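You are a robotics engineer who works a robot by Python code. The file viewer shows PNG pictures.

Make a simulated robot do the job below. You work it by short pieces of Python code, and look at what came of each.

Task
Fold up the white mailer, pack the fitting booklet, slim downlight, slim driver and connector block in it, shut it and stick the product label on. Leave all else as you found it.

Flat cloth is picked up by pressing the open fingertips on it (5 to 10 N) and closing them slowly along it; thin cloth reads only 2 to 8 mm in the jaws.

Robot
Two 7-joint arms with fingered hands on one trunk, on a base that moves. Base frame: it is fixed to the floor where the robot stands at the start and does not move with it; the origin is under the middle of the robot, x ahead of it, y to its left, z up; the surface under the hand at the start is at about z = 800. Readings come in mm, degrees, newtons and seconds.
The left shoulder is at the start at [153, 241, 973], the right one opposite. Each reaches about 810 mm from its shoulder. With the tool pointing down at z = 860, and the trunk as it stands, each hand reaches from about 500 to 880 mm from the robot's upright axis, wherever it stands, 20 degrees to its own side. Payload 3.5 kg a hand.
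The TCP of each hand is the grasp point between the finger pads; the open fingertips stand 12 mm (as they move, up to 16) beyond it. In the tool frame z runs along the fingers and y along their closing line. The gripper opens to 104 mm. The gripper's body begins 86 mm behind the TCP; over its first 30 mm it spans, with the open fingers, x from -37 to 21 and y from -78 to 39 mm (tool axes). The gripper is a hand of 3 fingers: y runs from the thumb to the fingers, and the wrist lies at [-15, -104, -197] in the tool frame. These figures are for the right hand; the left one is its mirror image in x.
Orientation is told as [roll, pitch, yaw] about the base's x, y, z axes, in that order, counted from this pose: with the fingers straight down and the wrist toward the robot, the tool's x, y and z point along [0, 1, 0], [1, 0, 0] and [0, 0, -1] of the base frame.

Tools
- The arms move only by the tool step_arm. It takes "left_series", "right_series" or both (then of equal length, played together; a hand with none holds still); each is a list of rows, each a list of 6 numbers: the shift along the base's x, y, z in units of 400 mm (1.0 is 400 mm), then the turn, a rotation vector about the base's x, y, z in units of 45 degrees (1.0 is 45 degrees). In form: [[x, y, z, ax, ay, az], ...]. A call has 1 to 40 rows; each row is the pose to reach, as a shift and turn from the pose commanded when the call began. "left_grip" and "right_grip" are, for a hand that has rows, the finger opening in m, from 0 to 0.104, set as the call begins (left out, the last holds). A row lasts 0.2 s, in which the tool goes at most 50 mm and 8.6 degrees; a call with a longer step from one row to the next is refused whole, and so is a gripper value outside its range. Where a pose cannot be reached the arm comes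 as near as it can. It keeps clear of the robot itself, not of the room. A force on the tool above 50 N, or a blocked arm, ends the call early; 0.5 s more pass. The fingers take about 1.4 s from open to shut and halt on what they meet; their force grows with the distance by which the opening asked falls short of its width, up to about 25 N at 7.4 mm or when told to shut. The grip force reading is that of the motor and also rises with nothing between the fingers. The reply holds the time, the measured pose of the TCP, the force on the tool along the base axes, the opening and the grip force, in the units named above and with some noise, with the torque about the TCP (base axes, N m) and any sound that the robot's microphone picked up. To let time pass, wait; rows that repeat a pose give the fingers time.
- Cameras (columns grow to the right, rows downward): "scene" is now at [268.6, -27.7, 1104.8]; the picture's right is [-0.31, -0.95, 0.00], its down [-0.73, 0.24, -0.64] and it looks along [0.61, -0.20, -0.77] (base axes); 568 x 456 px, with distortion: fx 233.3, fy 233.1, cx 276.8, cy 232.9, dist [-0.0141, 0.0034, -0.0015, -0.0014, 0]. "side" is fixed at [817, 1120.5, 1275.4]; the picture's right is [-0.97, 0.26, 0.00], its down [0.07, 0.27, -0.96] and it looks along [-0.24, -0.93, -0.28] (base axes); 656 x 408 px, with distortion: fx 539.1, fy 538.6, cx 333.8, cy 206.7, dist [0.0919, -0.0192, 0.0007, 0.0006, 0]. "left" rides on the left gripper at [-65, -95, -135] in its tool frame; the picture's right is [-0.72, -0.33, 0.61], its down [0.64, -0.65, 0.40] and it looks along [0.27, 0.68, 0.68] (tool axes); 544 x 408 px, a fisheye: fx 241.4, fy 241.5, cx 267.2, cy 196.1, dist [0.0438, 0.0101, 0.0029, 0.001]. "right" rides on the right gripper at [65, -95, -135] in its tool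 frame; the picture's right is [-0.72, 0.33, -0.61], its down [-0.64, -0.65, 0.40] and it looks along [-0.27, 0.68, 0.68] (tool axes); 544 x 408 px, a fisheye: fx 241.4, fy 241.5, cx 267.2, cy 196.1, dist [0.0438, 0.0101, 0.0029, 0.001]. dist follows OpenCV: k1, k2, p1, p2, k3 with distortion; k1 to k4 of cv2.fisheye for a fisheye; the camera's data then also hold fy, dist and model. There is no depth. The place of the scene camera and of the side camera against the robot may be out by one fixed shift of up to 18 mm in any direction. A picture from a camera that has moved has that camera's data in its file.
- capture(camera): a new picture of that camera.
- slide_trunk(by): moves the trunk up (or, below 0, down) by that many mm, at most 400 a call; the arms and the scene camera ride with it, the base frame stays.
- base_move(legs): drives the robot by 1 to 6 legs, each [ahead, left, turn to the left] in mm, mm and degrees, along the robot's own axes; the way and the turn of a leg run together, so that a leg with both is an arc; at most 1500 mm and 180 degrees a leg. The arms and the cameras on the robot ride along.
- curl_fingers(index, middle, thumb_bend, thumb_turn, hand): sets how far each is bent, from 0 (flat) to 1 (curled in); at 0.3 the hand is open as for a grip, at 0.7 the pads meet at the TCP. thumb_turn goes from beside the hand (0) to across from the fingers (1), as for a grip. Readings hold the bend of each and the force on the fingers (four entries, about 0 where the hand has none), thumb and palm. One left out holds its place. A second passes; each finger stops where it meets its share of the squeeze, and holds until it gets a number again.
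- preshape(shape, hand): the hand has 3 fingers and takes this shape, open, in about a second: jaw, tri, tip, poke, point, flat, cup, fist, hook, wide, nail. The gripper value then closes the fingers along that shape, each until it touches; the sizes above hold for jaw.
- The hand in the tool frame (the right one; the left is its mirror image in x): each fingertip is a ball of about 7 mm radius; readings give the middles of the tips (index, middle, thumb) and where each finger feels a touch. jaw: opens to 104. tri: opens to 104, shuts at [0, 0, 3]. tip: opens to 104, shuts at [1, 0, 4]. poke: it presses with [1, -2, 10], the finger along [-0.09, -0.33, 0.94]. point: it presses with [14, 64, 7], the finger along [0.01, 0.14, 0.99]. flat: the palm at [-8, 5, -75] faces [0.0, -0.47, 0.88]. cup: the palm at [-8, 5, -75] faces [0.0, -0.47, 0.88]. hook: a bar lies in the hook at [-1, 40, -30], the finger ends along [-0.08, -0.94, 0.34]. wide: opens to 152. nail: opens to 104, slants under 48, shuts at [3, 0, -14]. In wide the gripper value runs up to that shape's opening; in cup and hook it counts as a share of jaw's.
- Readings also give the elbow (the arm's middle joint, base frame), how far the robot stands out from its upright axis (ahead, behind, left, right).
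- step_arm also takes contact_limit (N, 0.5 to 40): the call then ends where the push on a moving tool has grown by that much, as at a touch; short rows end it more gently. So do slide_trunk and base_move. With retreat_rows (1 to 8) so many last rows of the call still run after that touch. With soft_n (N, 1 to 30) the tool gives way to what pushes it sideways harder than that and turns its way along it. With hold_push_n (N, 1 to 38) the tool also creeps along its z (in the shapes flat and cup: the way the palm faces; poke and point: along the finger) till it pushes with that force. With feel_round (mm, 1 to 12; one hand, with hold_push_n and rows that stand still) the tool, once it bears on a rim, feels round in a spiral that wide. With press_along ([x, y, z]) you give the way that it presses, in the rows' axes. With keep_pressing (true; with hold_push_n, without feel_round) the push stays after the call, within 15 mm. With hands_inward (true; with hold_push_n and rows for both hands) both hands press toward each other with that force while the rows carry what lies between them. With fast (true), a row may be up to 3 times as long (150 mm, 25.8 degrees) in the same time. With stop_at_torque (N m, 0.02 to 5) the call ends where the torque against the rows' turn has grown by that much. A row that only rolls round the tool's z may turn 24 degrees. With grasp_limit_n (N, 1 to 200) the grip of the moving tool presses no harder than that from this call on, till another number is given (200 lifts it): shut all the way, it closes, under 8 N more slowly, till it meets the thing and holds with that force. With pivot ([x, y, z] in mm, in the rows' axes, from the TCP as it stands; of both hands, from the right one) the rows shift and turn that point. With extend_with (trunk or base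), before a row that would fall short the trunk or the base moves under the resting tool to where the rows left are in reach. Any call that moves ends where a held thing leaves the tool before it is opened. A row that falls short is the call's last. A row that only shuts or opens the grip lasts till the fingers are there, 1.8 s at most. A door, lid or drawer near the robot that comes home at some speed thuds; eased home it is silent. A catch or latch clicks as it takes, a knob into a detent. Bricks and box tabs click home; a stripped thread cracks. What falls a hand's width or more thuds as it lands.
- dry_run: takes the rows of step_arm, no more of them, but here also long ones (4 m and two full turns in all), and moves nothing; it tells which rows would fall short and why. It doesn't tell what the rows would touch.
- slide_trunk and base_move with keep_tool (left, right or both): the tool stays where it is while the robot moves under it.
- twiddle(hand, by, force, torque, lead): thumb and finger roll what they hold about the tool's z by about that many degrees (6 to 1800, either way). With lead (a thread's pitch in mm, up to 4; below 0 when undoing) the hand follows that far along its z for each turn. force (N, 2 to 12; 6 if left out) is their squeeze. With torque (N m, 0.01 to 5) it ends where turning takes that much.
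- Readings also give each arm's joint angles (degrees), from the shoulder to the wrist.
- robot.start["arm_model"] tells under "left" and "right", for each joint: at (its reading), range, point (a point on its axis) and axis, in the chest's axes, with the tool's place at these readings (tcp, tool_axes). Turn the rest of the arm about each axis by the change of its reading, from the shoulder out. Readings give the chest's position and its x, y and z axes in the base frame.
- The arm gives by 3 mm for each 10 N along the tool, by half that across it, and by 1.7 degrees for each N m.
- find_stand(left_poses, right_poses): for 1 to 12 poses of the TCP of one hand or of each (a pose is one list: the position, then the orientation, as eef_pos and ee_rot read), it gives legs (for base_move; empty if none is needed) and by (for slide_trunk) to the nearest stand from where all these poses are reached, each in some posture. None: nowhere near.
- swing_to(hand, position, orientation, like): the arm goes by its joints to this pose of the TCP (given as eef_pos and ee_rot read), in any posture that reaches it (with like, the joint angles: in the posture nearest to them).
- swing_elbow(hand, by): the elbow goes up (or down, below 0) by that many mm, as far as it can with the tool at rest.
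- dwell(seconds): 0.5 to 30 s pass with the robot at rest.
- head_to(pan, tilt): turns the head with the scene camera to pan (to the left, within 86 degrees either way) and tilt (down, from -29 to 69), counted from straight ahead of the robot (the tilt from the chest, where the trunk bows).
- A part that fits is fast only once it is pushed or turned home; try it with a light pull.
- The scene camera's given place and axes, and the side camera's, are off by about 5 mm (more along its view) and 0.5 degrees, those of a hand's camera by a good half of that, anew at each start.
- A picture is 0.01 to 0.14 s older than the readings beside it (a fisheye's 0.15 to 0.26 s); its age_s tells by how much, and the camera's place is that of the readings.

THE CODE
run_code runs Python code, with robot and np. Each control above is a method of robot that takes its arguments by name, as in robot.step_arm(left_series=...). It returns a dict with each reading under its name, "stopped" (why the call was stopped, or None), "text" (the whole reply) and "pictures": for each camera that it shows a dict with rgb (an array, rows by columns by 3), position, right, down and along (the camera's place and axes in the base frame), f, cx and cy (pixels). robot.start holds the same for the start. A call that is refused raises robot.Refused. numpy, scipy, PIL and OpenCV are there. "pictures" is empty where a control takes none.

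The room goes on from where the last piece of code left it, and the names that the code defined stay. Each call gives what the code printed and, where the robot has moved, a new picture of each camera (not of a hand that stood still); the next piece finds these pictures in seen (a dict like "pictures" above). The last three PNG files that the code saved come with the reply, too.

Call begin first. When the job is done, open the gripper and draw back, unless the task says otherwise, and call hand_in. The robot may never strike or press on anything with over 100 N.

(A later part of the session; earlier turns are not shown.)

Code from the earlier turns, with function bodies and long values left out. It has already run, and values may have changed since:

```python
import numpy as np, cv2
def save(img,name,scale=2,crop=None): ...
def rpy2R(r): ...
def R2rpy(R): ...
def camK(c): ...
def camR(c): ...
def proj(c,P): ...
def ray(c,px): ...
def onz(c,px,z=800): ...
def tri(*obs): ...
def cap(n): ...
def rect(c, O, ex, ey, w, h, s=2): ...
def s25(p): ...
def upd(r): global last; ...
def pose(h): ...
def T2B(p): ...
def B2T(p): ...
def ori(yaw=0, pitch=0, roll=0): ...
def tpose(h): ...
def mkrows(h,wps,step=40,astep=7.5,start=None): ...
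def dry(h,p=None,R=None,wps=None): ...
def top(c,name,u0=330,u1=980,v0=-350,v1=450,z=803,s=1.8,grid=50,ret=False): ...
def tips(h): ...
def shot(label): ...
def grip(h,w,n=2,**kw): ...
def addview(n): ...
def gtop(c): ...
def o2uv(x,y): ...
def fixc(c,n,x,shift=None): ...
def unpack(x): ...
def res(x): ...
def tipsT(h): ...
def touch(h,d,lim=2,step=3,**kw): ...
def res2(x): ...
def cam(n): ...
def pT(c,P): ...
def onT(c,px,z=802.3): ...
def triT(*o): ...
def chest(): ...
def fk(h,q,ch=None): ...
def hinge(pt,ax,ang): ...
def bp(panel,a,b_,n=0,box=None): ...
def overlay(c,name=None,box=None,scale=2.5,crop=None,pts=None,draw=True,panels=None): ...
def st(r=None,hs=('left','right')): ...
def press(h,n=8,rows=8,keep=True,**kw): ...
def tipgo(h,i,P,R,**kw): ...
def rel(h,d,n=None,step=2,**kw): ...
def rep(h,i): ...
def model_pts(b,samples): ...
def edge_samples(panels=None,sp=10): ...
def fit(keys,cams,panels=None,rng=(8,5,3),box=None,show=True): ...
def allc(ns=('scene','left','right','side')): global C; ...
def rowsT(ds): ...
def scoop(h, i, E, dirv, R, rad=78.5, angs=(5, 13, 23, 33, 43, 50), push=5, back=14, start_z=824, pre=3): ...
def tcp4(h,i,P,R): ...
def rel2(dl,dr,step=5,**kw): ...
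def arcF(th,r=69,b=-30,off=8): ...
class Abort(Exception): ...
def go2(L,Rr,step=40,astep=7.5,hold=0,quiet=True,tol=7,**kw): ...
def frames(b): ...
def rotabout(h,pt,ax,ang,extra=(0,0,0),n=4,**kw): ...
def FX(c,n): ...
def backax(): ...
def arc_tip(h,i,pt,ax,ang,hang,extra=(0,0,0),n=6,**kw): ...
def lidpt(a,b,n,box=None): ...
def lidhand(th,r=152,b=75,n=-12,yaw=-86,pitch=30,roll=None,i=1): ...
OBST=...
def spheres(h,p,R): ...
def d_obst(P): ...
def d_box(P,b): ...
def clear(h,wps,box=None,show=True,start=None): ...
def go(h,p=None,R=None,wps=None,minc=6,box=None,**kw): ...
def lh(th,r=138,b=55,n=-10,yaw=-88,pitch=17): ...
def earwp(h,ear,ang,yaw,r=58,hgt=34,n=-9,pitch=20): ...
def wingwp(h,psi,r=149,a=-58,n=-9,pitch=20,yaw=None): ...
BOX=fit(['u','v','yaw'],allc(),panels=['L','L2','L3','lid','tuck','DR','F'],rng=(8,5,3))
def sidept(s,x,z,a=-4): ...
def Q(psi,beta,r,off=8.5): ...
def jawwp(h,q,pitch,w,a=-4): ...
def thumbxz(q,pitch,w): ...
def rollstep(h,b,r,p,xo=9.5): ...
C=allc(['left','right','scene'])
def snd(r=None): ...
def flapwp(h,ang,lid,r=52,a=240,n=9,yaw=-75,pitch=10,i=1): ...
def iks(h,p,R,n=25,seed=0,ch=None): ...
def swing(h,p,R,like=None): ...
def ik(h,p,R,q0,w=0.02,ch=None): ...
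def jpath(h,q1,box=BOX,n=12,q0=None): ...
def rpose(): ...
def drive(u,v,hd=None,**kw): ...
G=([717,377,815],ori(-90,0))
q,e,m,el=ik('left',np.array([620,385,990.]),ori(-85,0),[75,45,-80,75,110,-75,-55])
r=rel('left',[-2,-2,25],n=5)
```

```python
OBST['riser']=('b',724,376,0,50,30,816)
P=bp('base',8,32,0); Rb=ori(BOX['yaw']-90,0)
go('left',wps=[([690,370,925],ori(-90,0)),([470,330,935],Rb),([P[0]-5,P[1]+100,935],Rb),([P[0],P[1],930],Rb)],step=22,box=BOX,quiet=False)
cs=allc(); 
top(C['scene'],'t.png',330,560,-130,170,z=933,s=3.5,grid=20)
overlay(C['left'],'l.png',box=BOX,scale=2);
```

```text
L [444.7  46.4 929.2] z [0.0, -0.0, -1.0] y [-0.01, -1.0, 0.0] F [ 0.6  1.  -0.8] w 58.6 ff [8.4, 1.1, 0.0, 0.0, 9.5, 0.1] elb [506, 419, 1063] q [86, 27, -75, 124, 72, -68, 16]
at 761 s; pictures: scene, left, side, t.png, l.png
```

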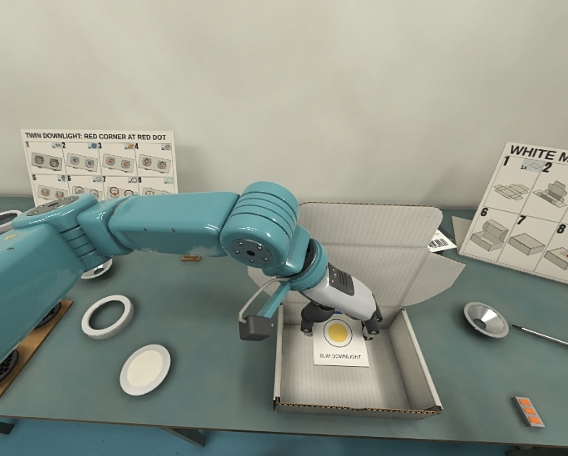

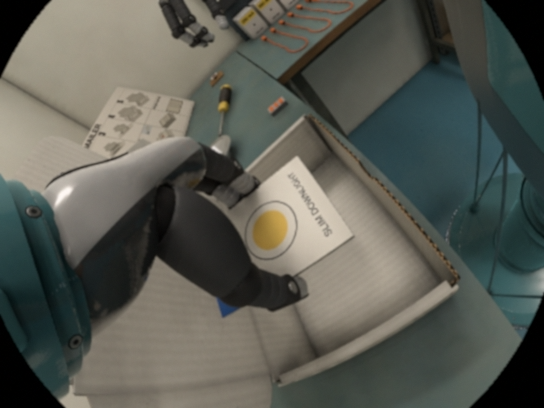

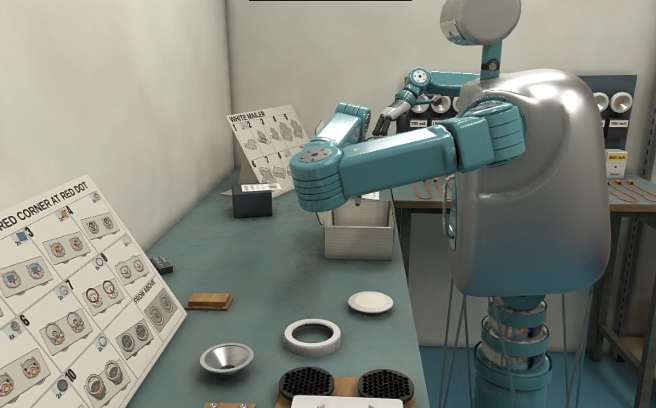

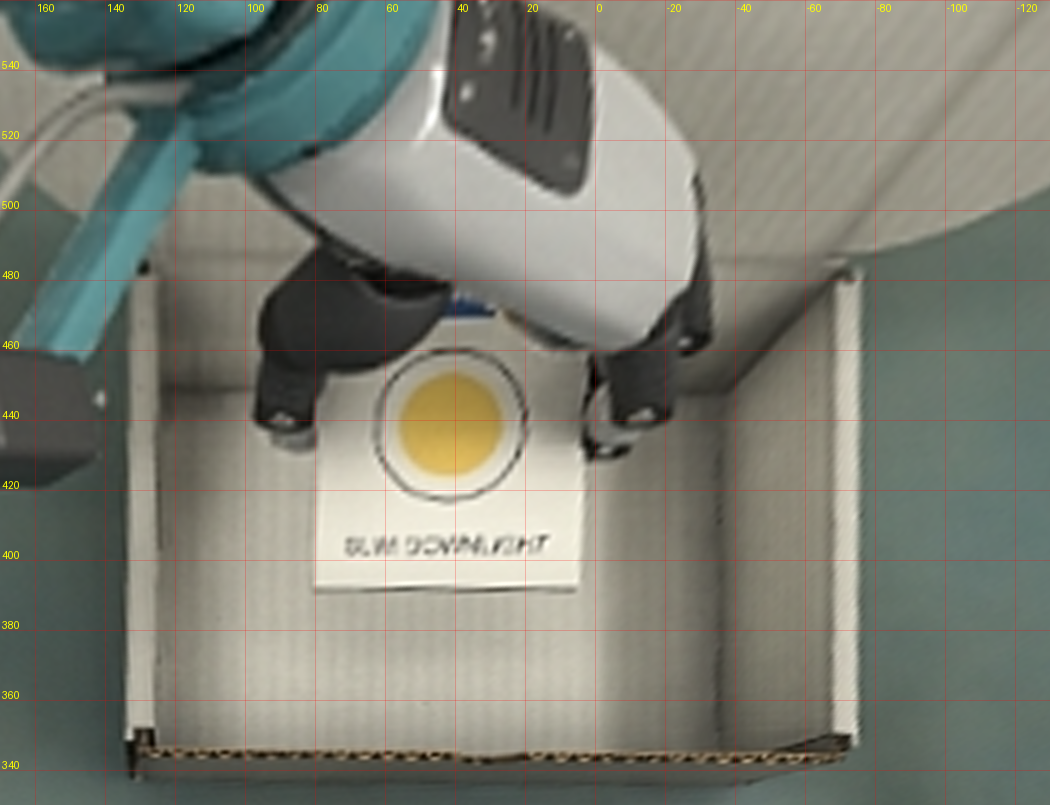

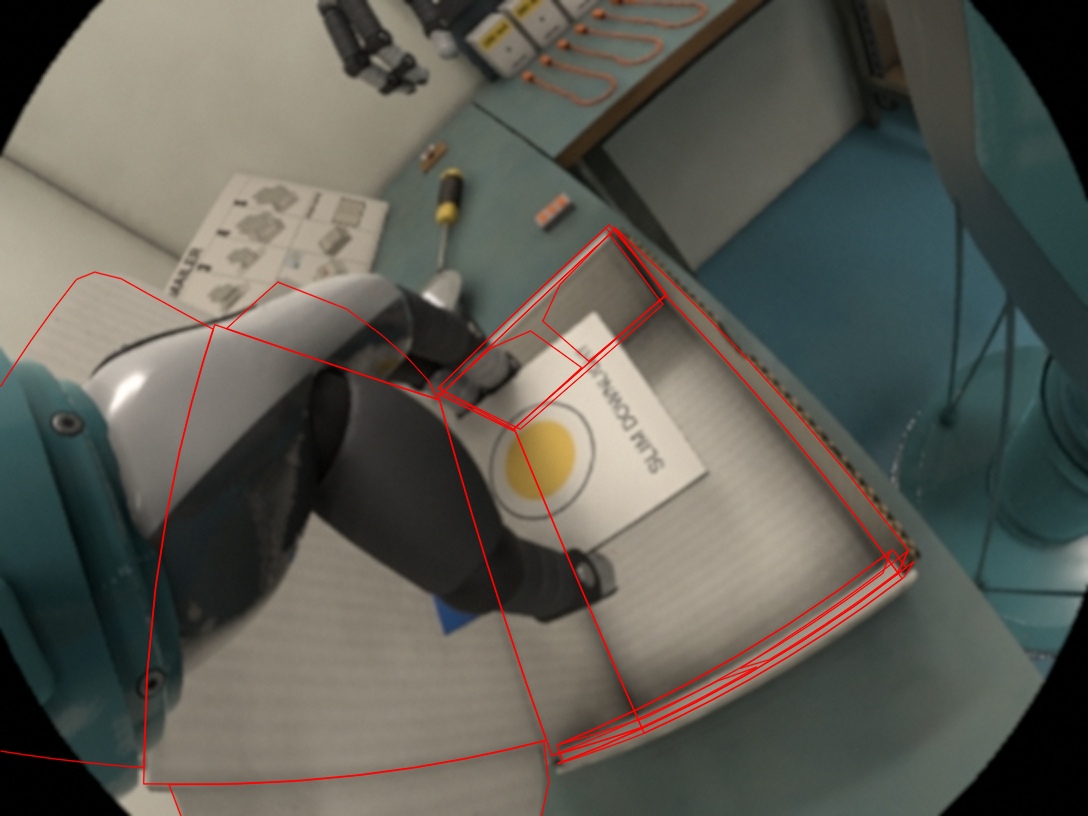

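```python
go('left',wps=[([P[0]-1,P[1]+2,850],Rb)],step=15,box=BOX,quiet=False)
go('left',wps=[([P[0]-1,P[1]+2,816.5],Rb)],step=5,box=BOX,contact_limit=3,quiet=False,minc=2)
r=grip('left',72,4,grasp_limit_n=200); st(r,('left',)); r=grip('left',84,4); st(r,('left',))
cs=allc(); top(C['scene'],'t.png',330,560,-130,170,z=806,s=3.5,grid=20)
```

```text
L [447.7  48.  850.5] z [0.0, -0.0, -1.0] y [-0.01, -1.0, 0.0] F [0.2 0.4 0. ] w 58.6 ff [8.4, 1.4, 0.1, 0.0, 10.0, 0.0] elb [490, 430, 1020] q [77, 29, -82, 121, 62, -61, 12]
L [444.9  49.2 817.5] z [-0.01, 0.01, -1.0] y [-0.01, -1.0, -0.01] F [0.1 0.4 0.7] w 60.4 ff [8.3, 1.1, 0.0, 0.0, 9.7, 0.0] elb [483, 429, 1006] q [73, 29, -84, 119, 59, -58, 11]
L [445.3  49.4 817.5] z [-0.01, 0.01, -1.0] y [-0.01, -1.0, -0.01] F [ 0.3 -0.2  0. ] w 70.8 ff [0.1, 0.0, 0.0, 0.1, 0.1, 0.0] elb [483, 429, 1006] q [73, 29, -84, 119, 59, -58, 11]
L [445.3  49.4 817.6] z [-0.01, 0.01, -1.0] y [-0.01, -1.0, -0.01] F [ 0.7 -0.1 -0.1] w 84.1 ff [0.1, 0.0, 0.0, 0.1, 0.0, 0.0] elb [483, 429, 1006] q [73, 29, -84, 119, 59, -58, 11]
at 768 s; pictures: scene, left, side, t.png
```

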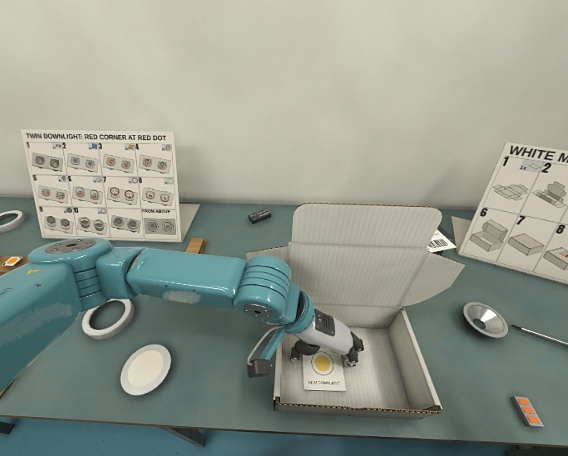

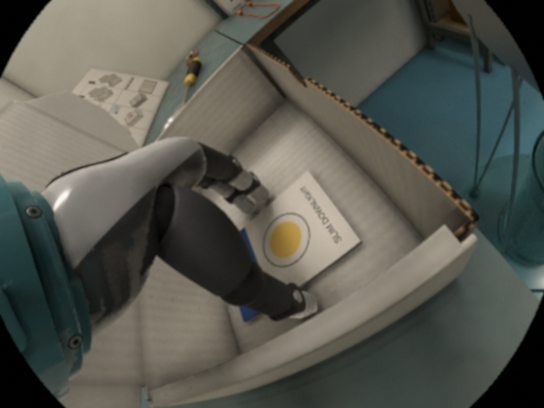

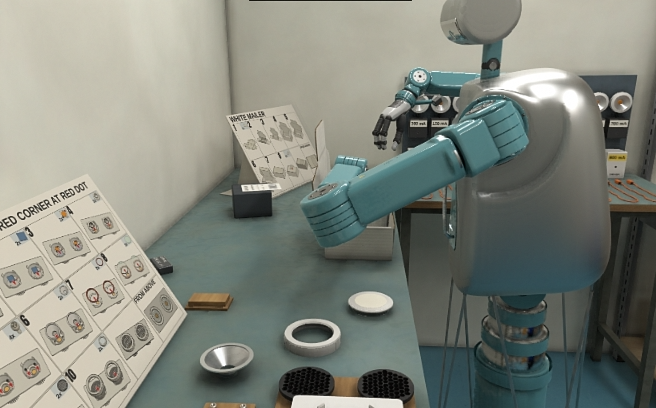

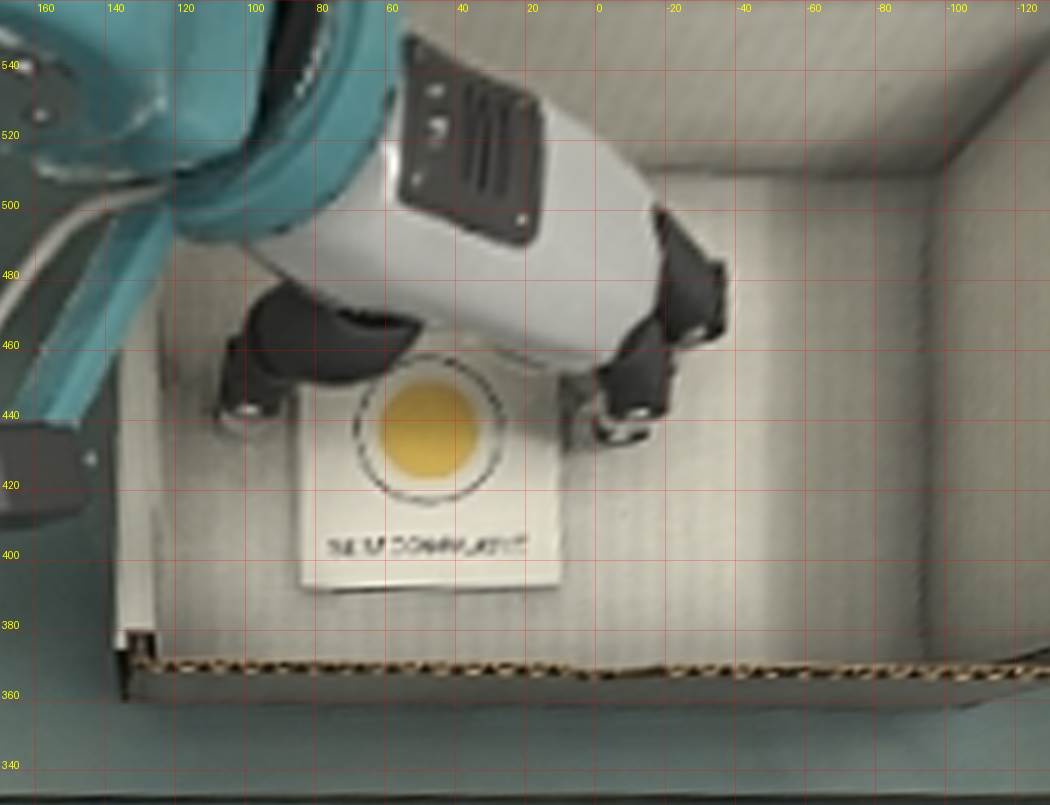

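```python
p,R=tpose('left')
go('left',wps=[(p+[0,0,115],R),([440,200,935],Rb)],step=22,box=BOX,quiet=False,minc=2)
print(dry('left',wps=[([430,372,900],ori(-95,0)),([412,372,814],ori(-95,0))])['text'][:300])
drive(10,150)
go('left',wps=[([405,372,885],ori(-90,0))],step=22,box=BOX,quiet=False,grip=104)
cs=allc(); 
top(C['left'],'t2.png',340,490,300,450,z=812,s=6,grid=10)
top(C['scene'],'t.png',340,490,300,450,z=812,s=6,grid=10)
save(C['side'],'sd.png',scale=7,crop=(320,250,420,330))
```

```text
L [437.1 199.9 934.5] z [-0.0, -0.0, -1.0] y [-0.02, -1.0, 0.0] F [-0.1 -0.7 -0.8] w 84.1 ff [0.1, 0.0, 0.0, 0.0, 0.0, 0.1] elb [425, 577, 1080] q [79, 61, -66, 142, 88, -64, -1]
every row is in reach
left fingertips at the last pose, as now bent (base frame): [[483.0, 182.0, 809.0], [499.0, 176.0, 810.0], [527.0, 272.0, 811.0]]
robot [  9.  149.9 -12.1]
L [369.  201.7 934.4] z [0.0, -0.0, -1.0] y [-0.02, -1.0, 0.0] F [ 0.7 -0.6 -0.2] w 84.1 ff [0.0, 0.0, 0.0, 0.0, 0.1, 0.0] elb [357, 581, 1081] q [79, 61, -66, 142, 88, -64, -1]
R [ 290.8 -277.   998.7] z [0.12, 0.12, -0.98] y [0.7, 0.7, 0.18] F [-0.8  0.4  0.4] w 33.2 ff [0.1, 0.0, 0.0, 0.1, 0.0, 0.0] elb [-76, -383, 1155] q [89, 107, -72, 124, 130, -59, -49]
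L [405.6 370.6 885.3] z [0.0, -0.0, -1.0] y [0.0, -1.0, 0.0] F [ 0.5  0.1 -0.5] w 95.6 ff [0.0, 0.1, 0.0, 0.0, 0.0, 0.0] elb [214, 660, 1141] q [66, 94, -67, 130, 114, -53, -54]
at 776 s; pictures: scene, right, left, side, t2.png, t.png, sd.png
```

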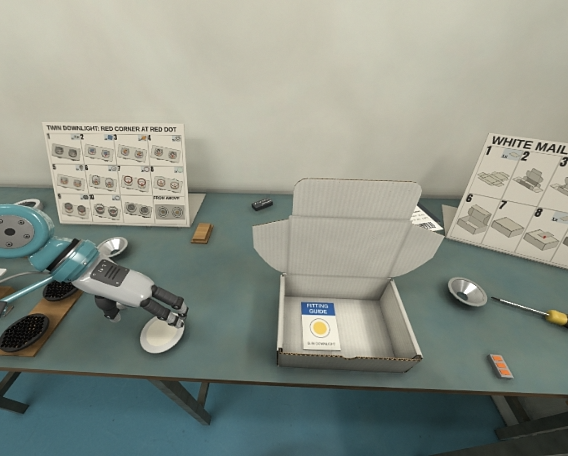

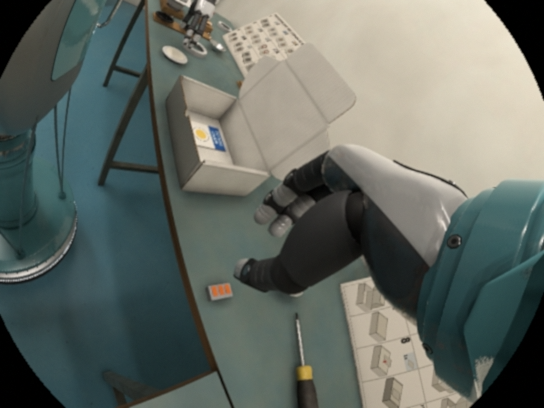

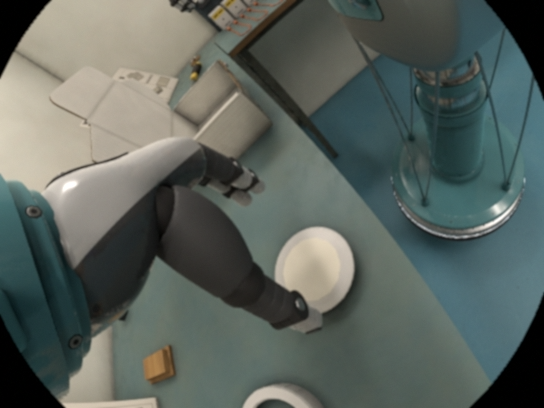

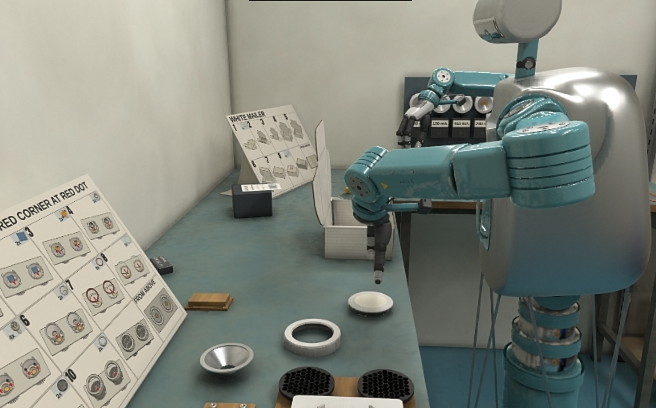

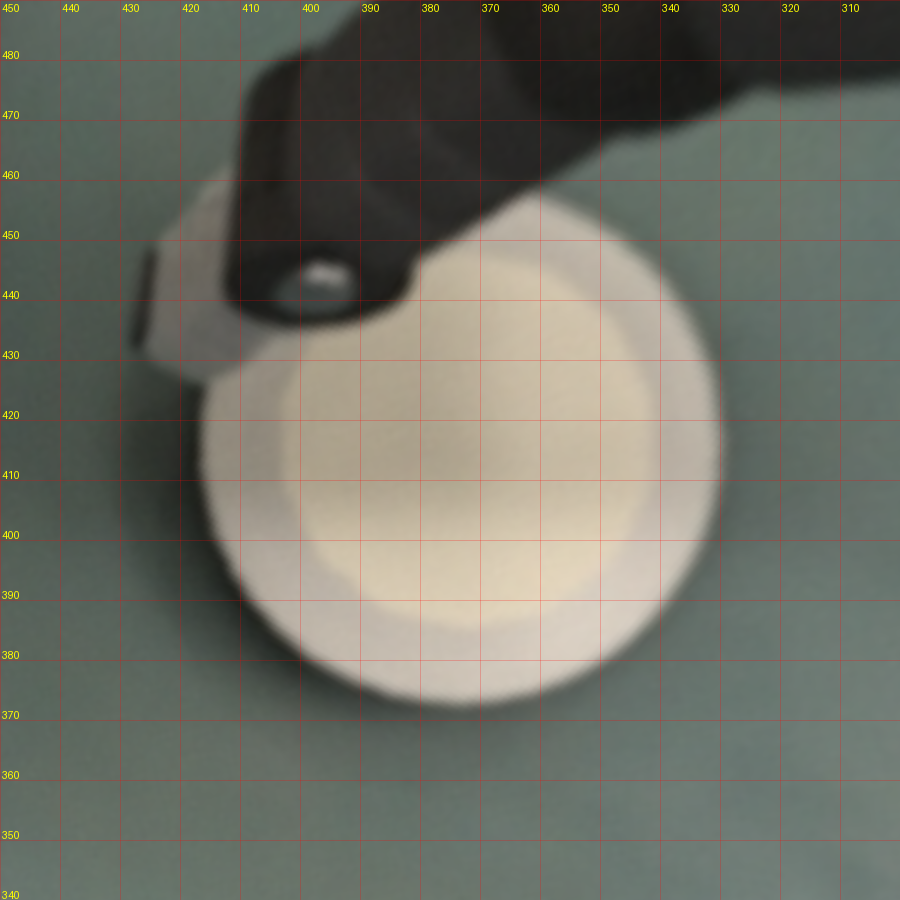

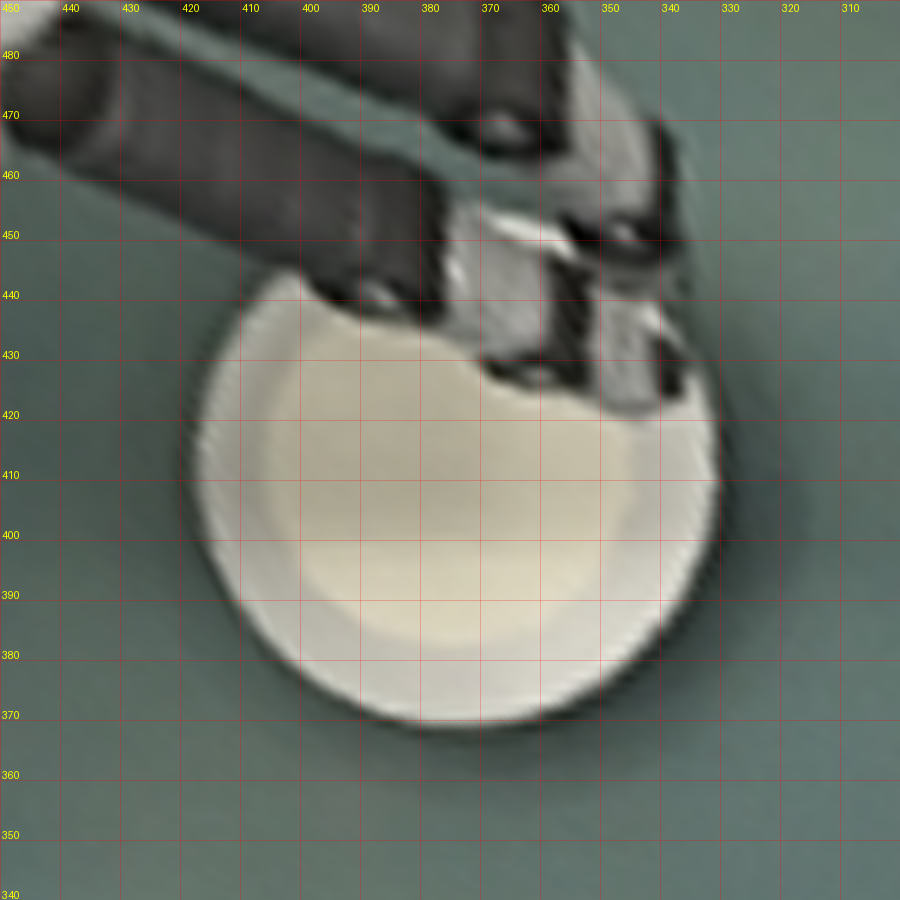

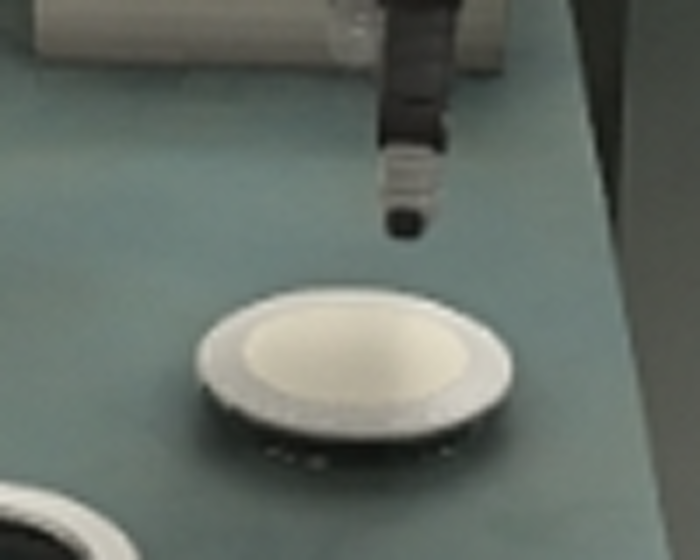

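```python
OBST.pop('down',None)
grip('left',104,3)
go('left',wps=[([414,373,840],ori(-90,0))],step=15,box=BOX,quiet=False)
go('left',wps=[([414,373,813],ori(-90,0))],step=4,box=BOX,contact_limit=3,quiet=False)
print(np.round(tipsT('left'),1))
cs=allc(['left']); top(C['left'],'t2.png',340,490,300,450,z=812,s=6,grid=10)
```

```text
L [412.3 377.7 840.8] z [-0.0, 0.0, -1.0] y [0.0, -1.0, -0.0] F [ 0.2 -0.9  0. ] w 95.6 ff [0.0, 0.1, 0.0, 0.0, 0.0, 0.0] elb [229, 660, 1128] q [61, 92, -71, 125, 111, -48, -59]
L [415.1 370.7 812.4] z [-0.0, 0.0, -1.0] y [0.0, -1.0, -0.0] F [0.2 0.5 0.8] w 95.6 ff [0.1, 0.0, 0.0, 0.1, 0.0, 0.1] elb [243, 655, 1114] q [58, 88, -73, 123, 108, -45, -59]
[[409.1 313.1 809.6]
 [426.1 311.4 808.4]
 [415.2 430.3 812.2]]
at 783 s; pictures: scene, left, side, t2.png
```

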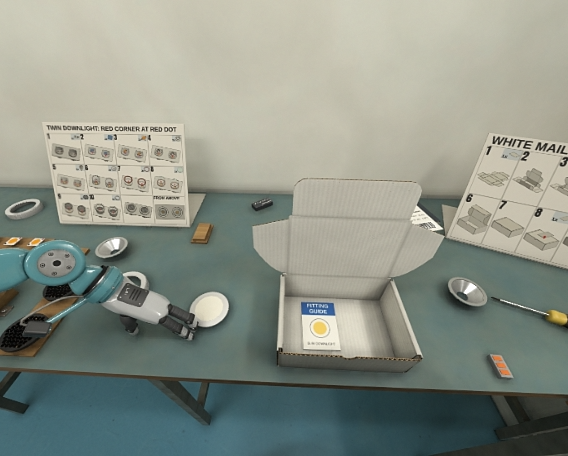

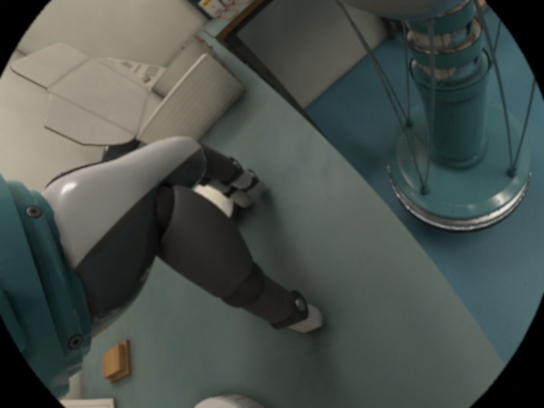

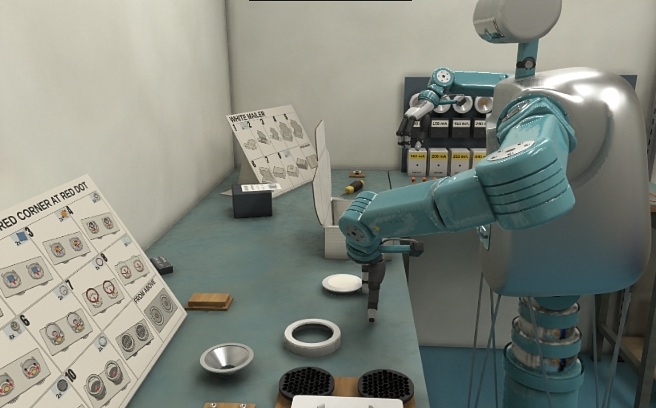

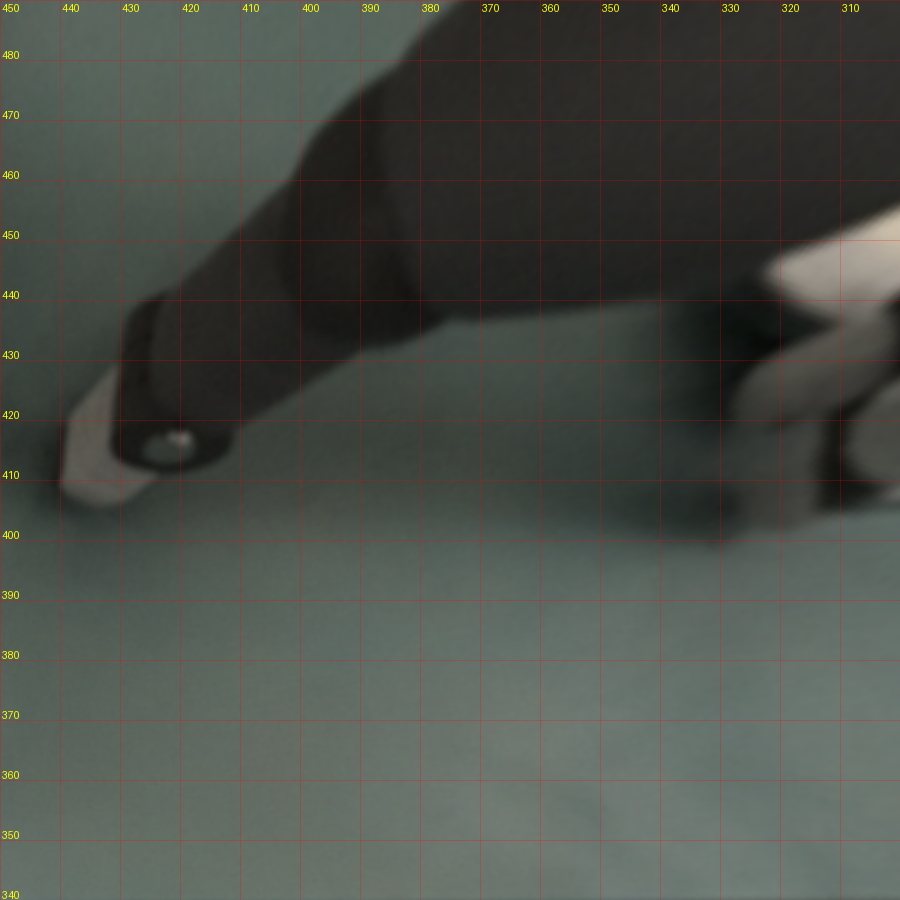

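```python
print(snd())
r=rel('left',[0,0,20],n=5,contact_limit=3); st(r,('left',))
r=rel('left',[0,0,60],n=5); st(r,('left',))
cs=allc(); 
top(C['left'],'t2.png',400,560,200,360,z=812,s=6,grid=10)
top(C['scene'],'t.png',400,560,200,360,z=812,s=6,grid=10)
save(C['side'],'sd.png',scale=7,crop=(290,240,410,330))
```

```text
[]
L [414.9 371.8 833.1] z [-0.0, 0.0, -1.0] y [-0.0, -1.0, -0.0] F [-0.2  0.   0.4] w 95.6 ff [0.0, 0.0, 0.0, 0.1, 0.0, 0.0] elb [235, 655, 1124] q [60, 90, -71, 125, 110, -47, -58]
L [413.7 371.1 894.3] z [-0.0, 0.0, -1.0] y [-0.0, -1.0, -0.0] F [ 0.5  0.4 -0.7] w 95.6 ff [0.0, 0.0, 0.1, 0.0, 0.0, 0.0] elb [222, 658, 1139] q [65, 93, -64, 128, 115, -55, -54]
at 788 s; pictures: scene, left, side, t2.png, t.png, sd.png
```

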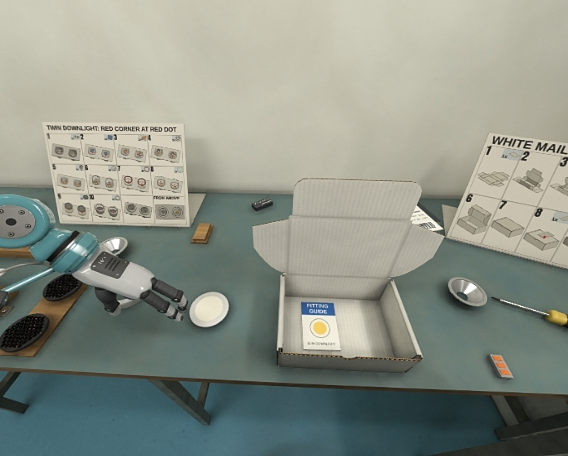

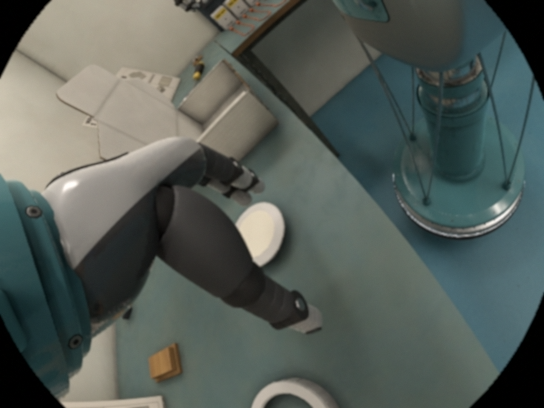

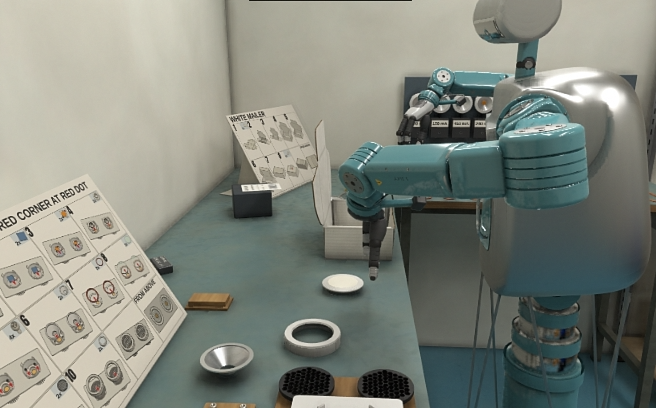

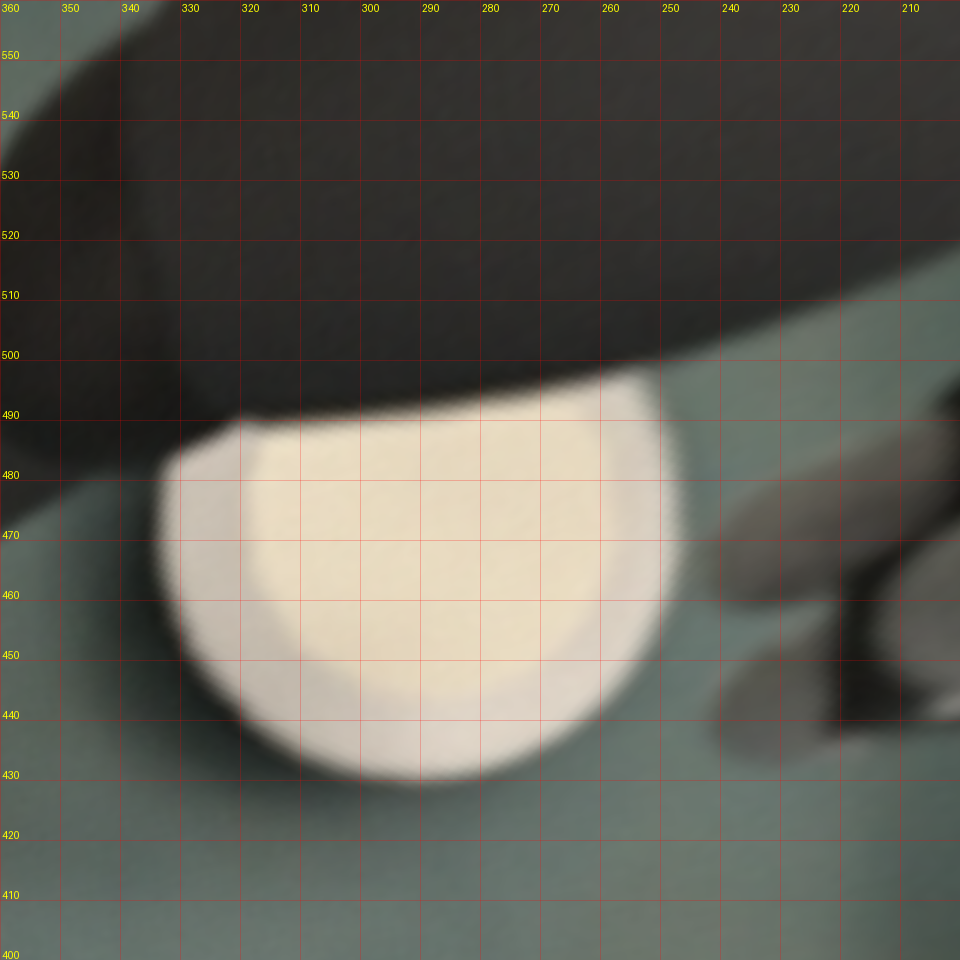

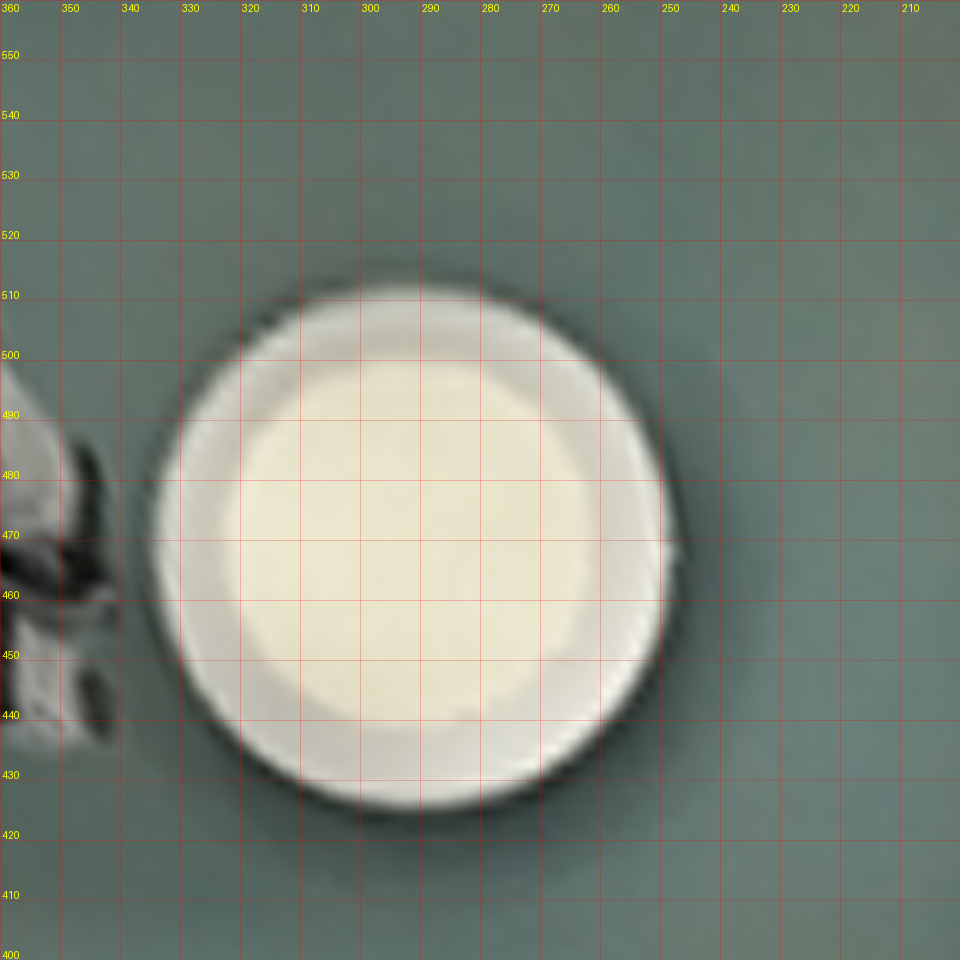

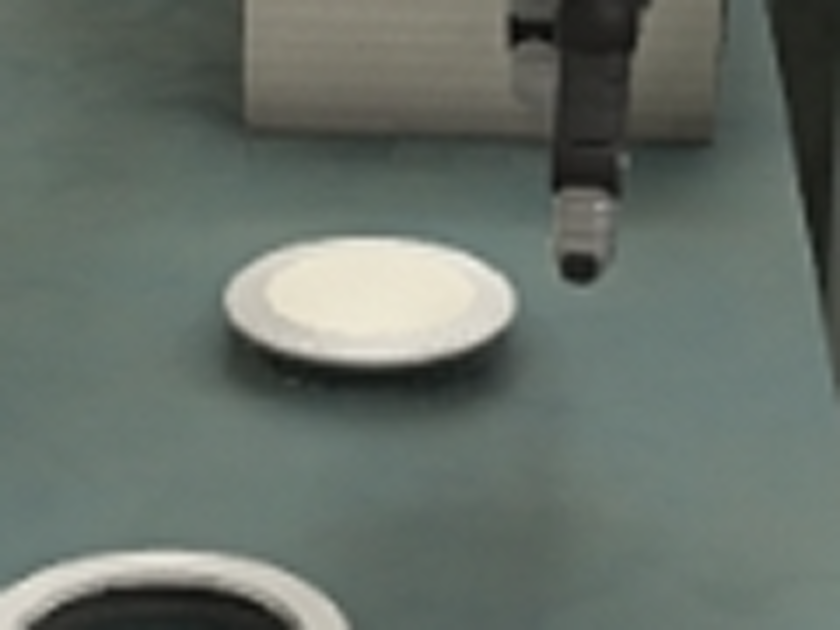

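```python
go('left',wps=[([471,290.5,880],ori(-90,0))],step=20,box=BOX,quiet=False)
go('left',wps=[([471,290.5,838],ori(-90,0))],step=6,box=BOX,quiet=False)
print(np.round(tipsT('left'),1))
cs=allc(['left','side']); top(C['left'],'t2.png',400,560,200,360,z=812,s=6,grid=10)
save(C['side'],'sd.png',scale=7,crop=(290,240,410,330))
```

```text
L [473.7 290.  877.2] z [0.0, -0.01, -1.0] y [0.0, -1.0, 0.01] F [-0.3  0.4  0. ] w 95.6 ff [0.0, 0.0, 0.1, 0.1, 0.0, 0.0] elb [313, 611, 1081] q [70, 71, -67, 118, 101, -59, -39]
L [469.3 288.5 838.2] z [0.0, 0.0, -1.0] y [-0.0, -1.0, -0.0] F [ 0.4 -0.5 -0.2] w 95.6 ff [0.1, 0.0, 0.0, 0.1, 0.0, 0.0] elb [315, 613, 1067] q [66, 70, -69, 117, 98, -55, -41]
[[463.2 231.  835.4]
 [480.2 229.2 834.2]
 [469.5 348.1 838. ]]
at 794 s; pictures: scene, left, side, t2.png, sd.png
```

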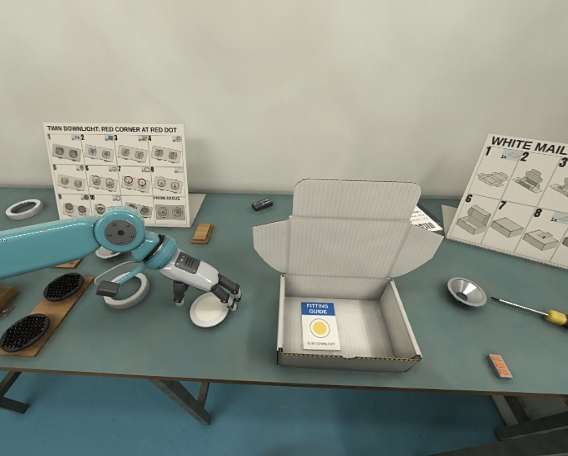

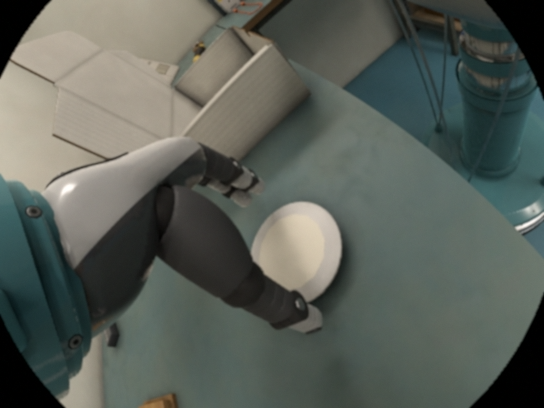

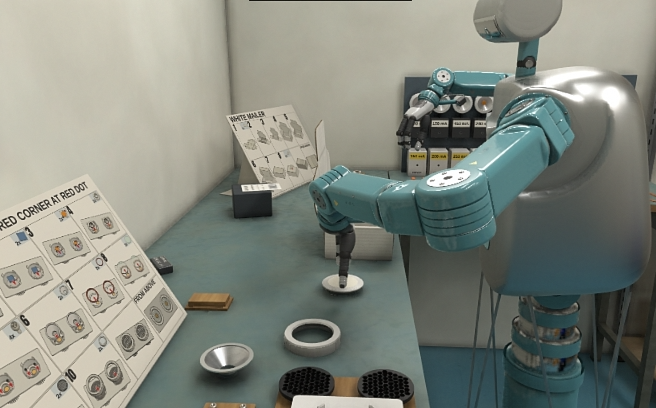

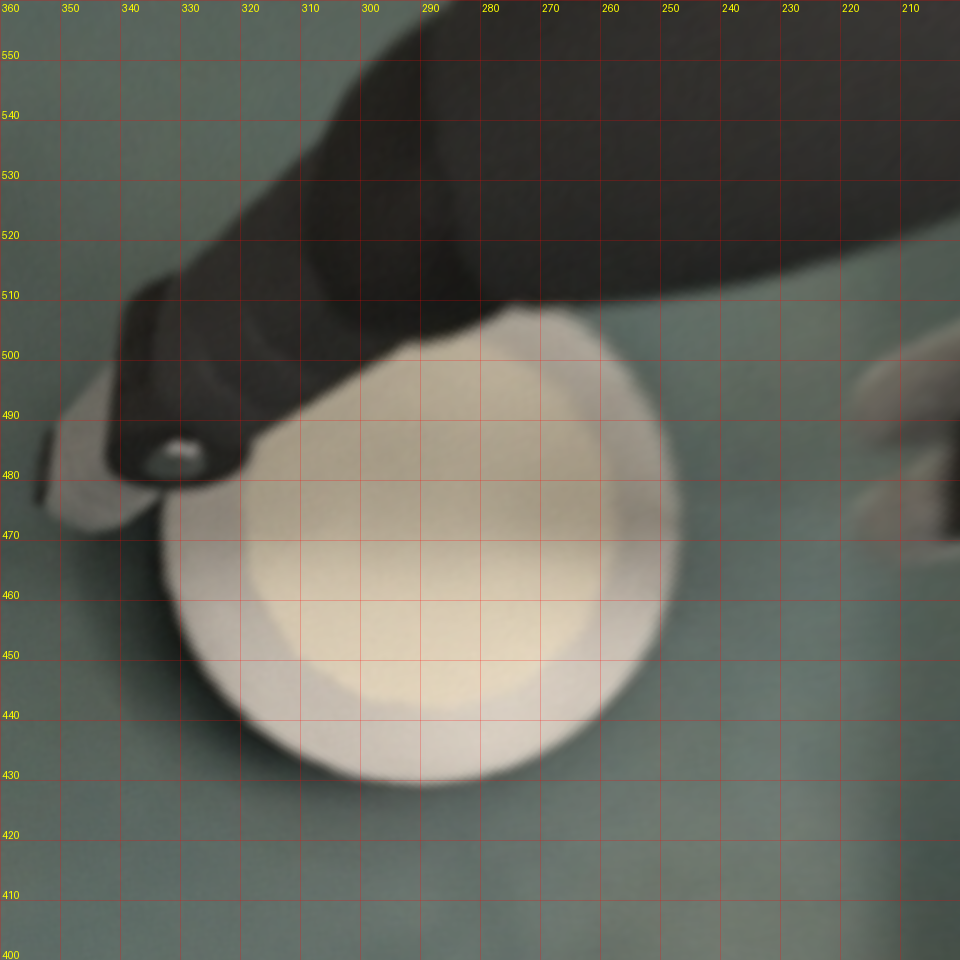

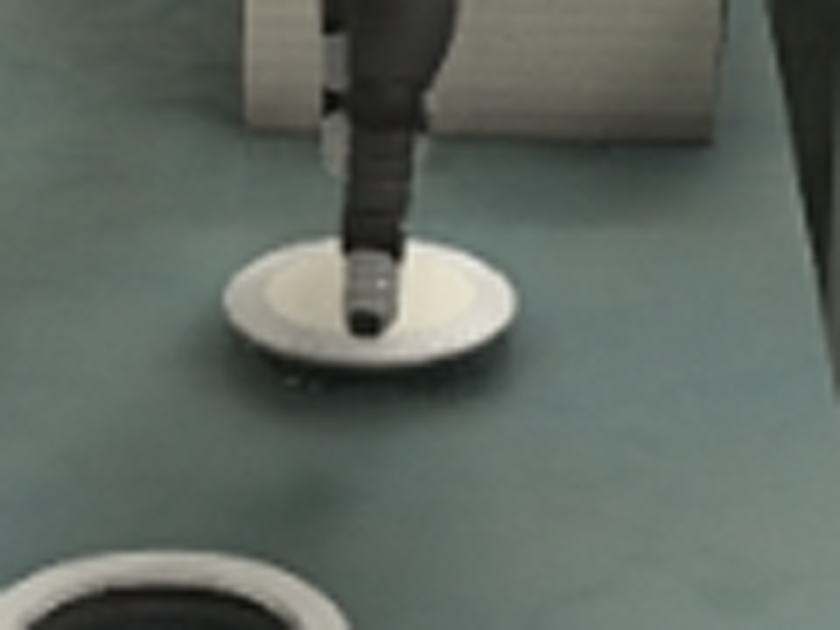

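```python
r=rel('left',[2,1,-25],step=3,contact_limit=2.5); st(r,('left',))
cs=allc(['left']); im0=C['left']
r=grip('left',0,6,grasp_limit_n=10); st(r,('left',)); print(r['left_touch'],tips('left'))
r=rel('left',[0,0,25],n=5); st(r,('left',)); print(r['left_touch'])
cs=allc(['side']); save(C['side'],'sd.png',scale=7,crop=(290,240,410,330)); save(im0,'l0.png',scale=1.5)
```

```text
L [473.5 293.2 813.1] z [0.0, 0.0, -1.0] y [-0.0, -1.0, -0.0] F [-0.1 -0.   0.6] w 95.6 ff [0.0, 0.0, 0.1, 0.1, 0.0, 0.0] elb [312, 610, 1062] q [63, 69, -70, 114, 97, -52, -44]
L [473.7 292.9 813. ] z [0.0, 0.0, -1.0] y [-0.0, -1.0, -0.0] F [ 0.5 -0.8 -0.5] w 79.9 ff [5.6, 3.5, 0.0, 0.1, 9.0, 0.1] elb [312, 608, 1062] q [63, 69, -70, 114, 97, -52, -44]
[[-6.0, 41.1, 2.5], [10.5, 41.2, 2.8], [-1.0, -40.9, 1.6]] [[ -6.   46.3   4.1]
 [ 10.6  46.1   4.6]
 [  0.5 -47.3   2.8]]
L [471.8 291.7 839.3] z [0.0, 0.0, -1.0] y [-0.0, -1.0, -0.0] F [ 0.1  0.6 -1.9] w 80.8 ff [5.3, 3.3, 0.0, 0.0, 8.6, 0.0] elb [310, 612, 1070] q [65, 70, -68, 117, 98, -55, -42]
[[-5.7, 42.0, 3.2], [10.4, 41.5, 1.9], [0.0, -41.1, 2.4]]
at 802 s; pictures: scene, left, side, sd.png, l0.png
```

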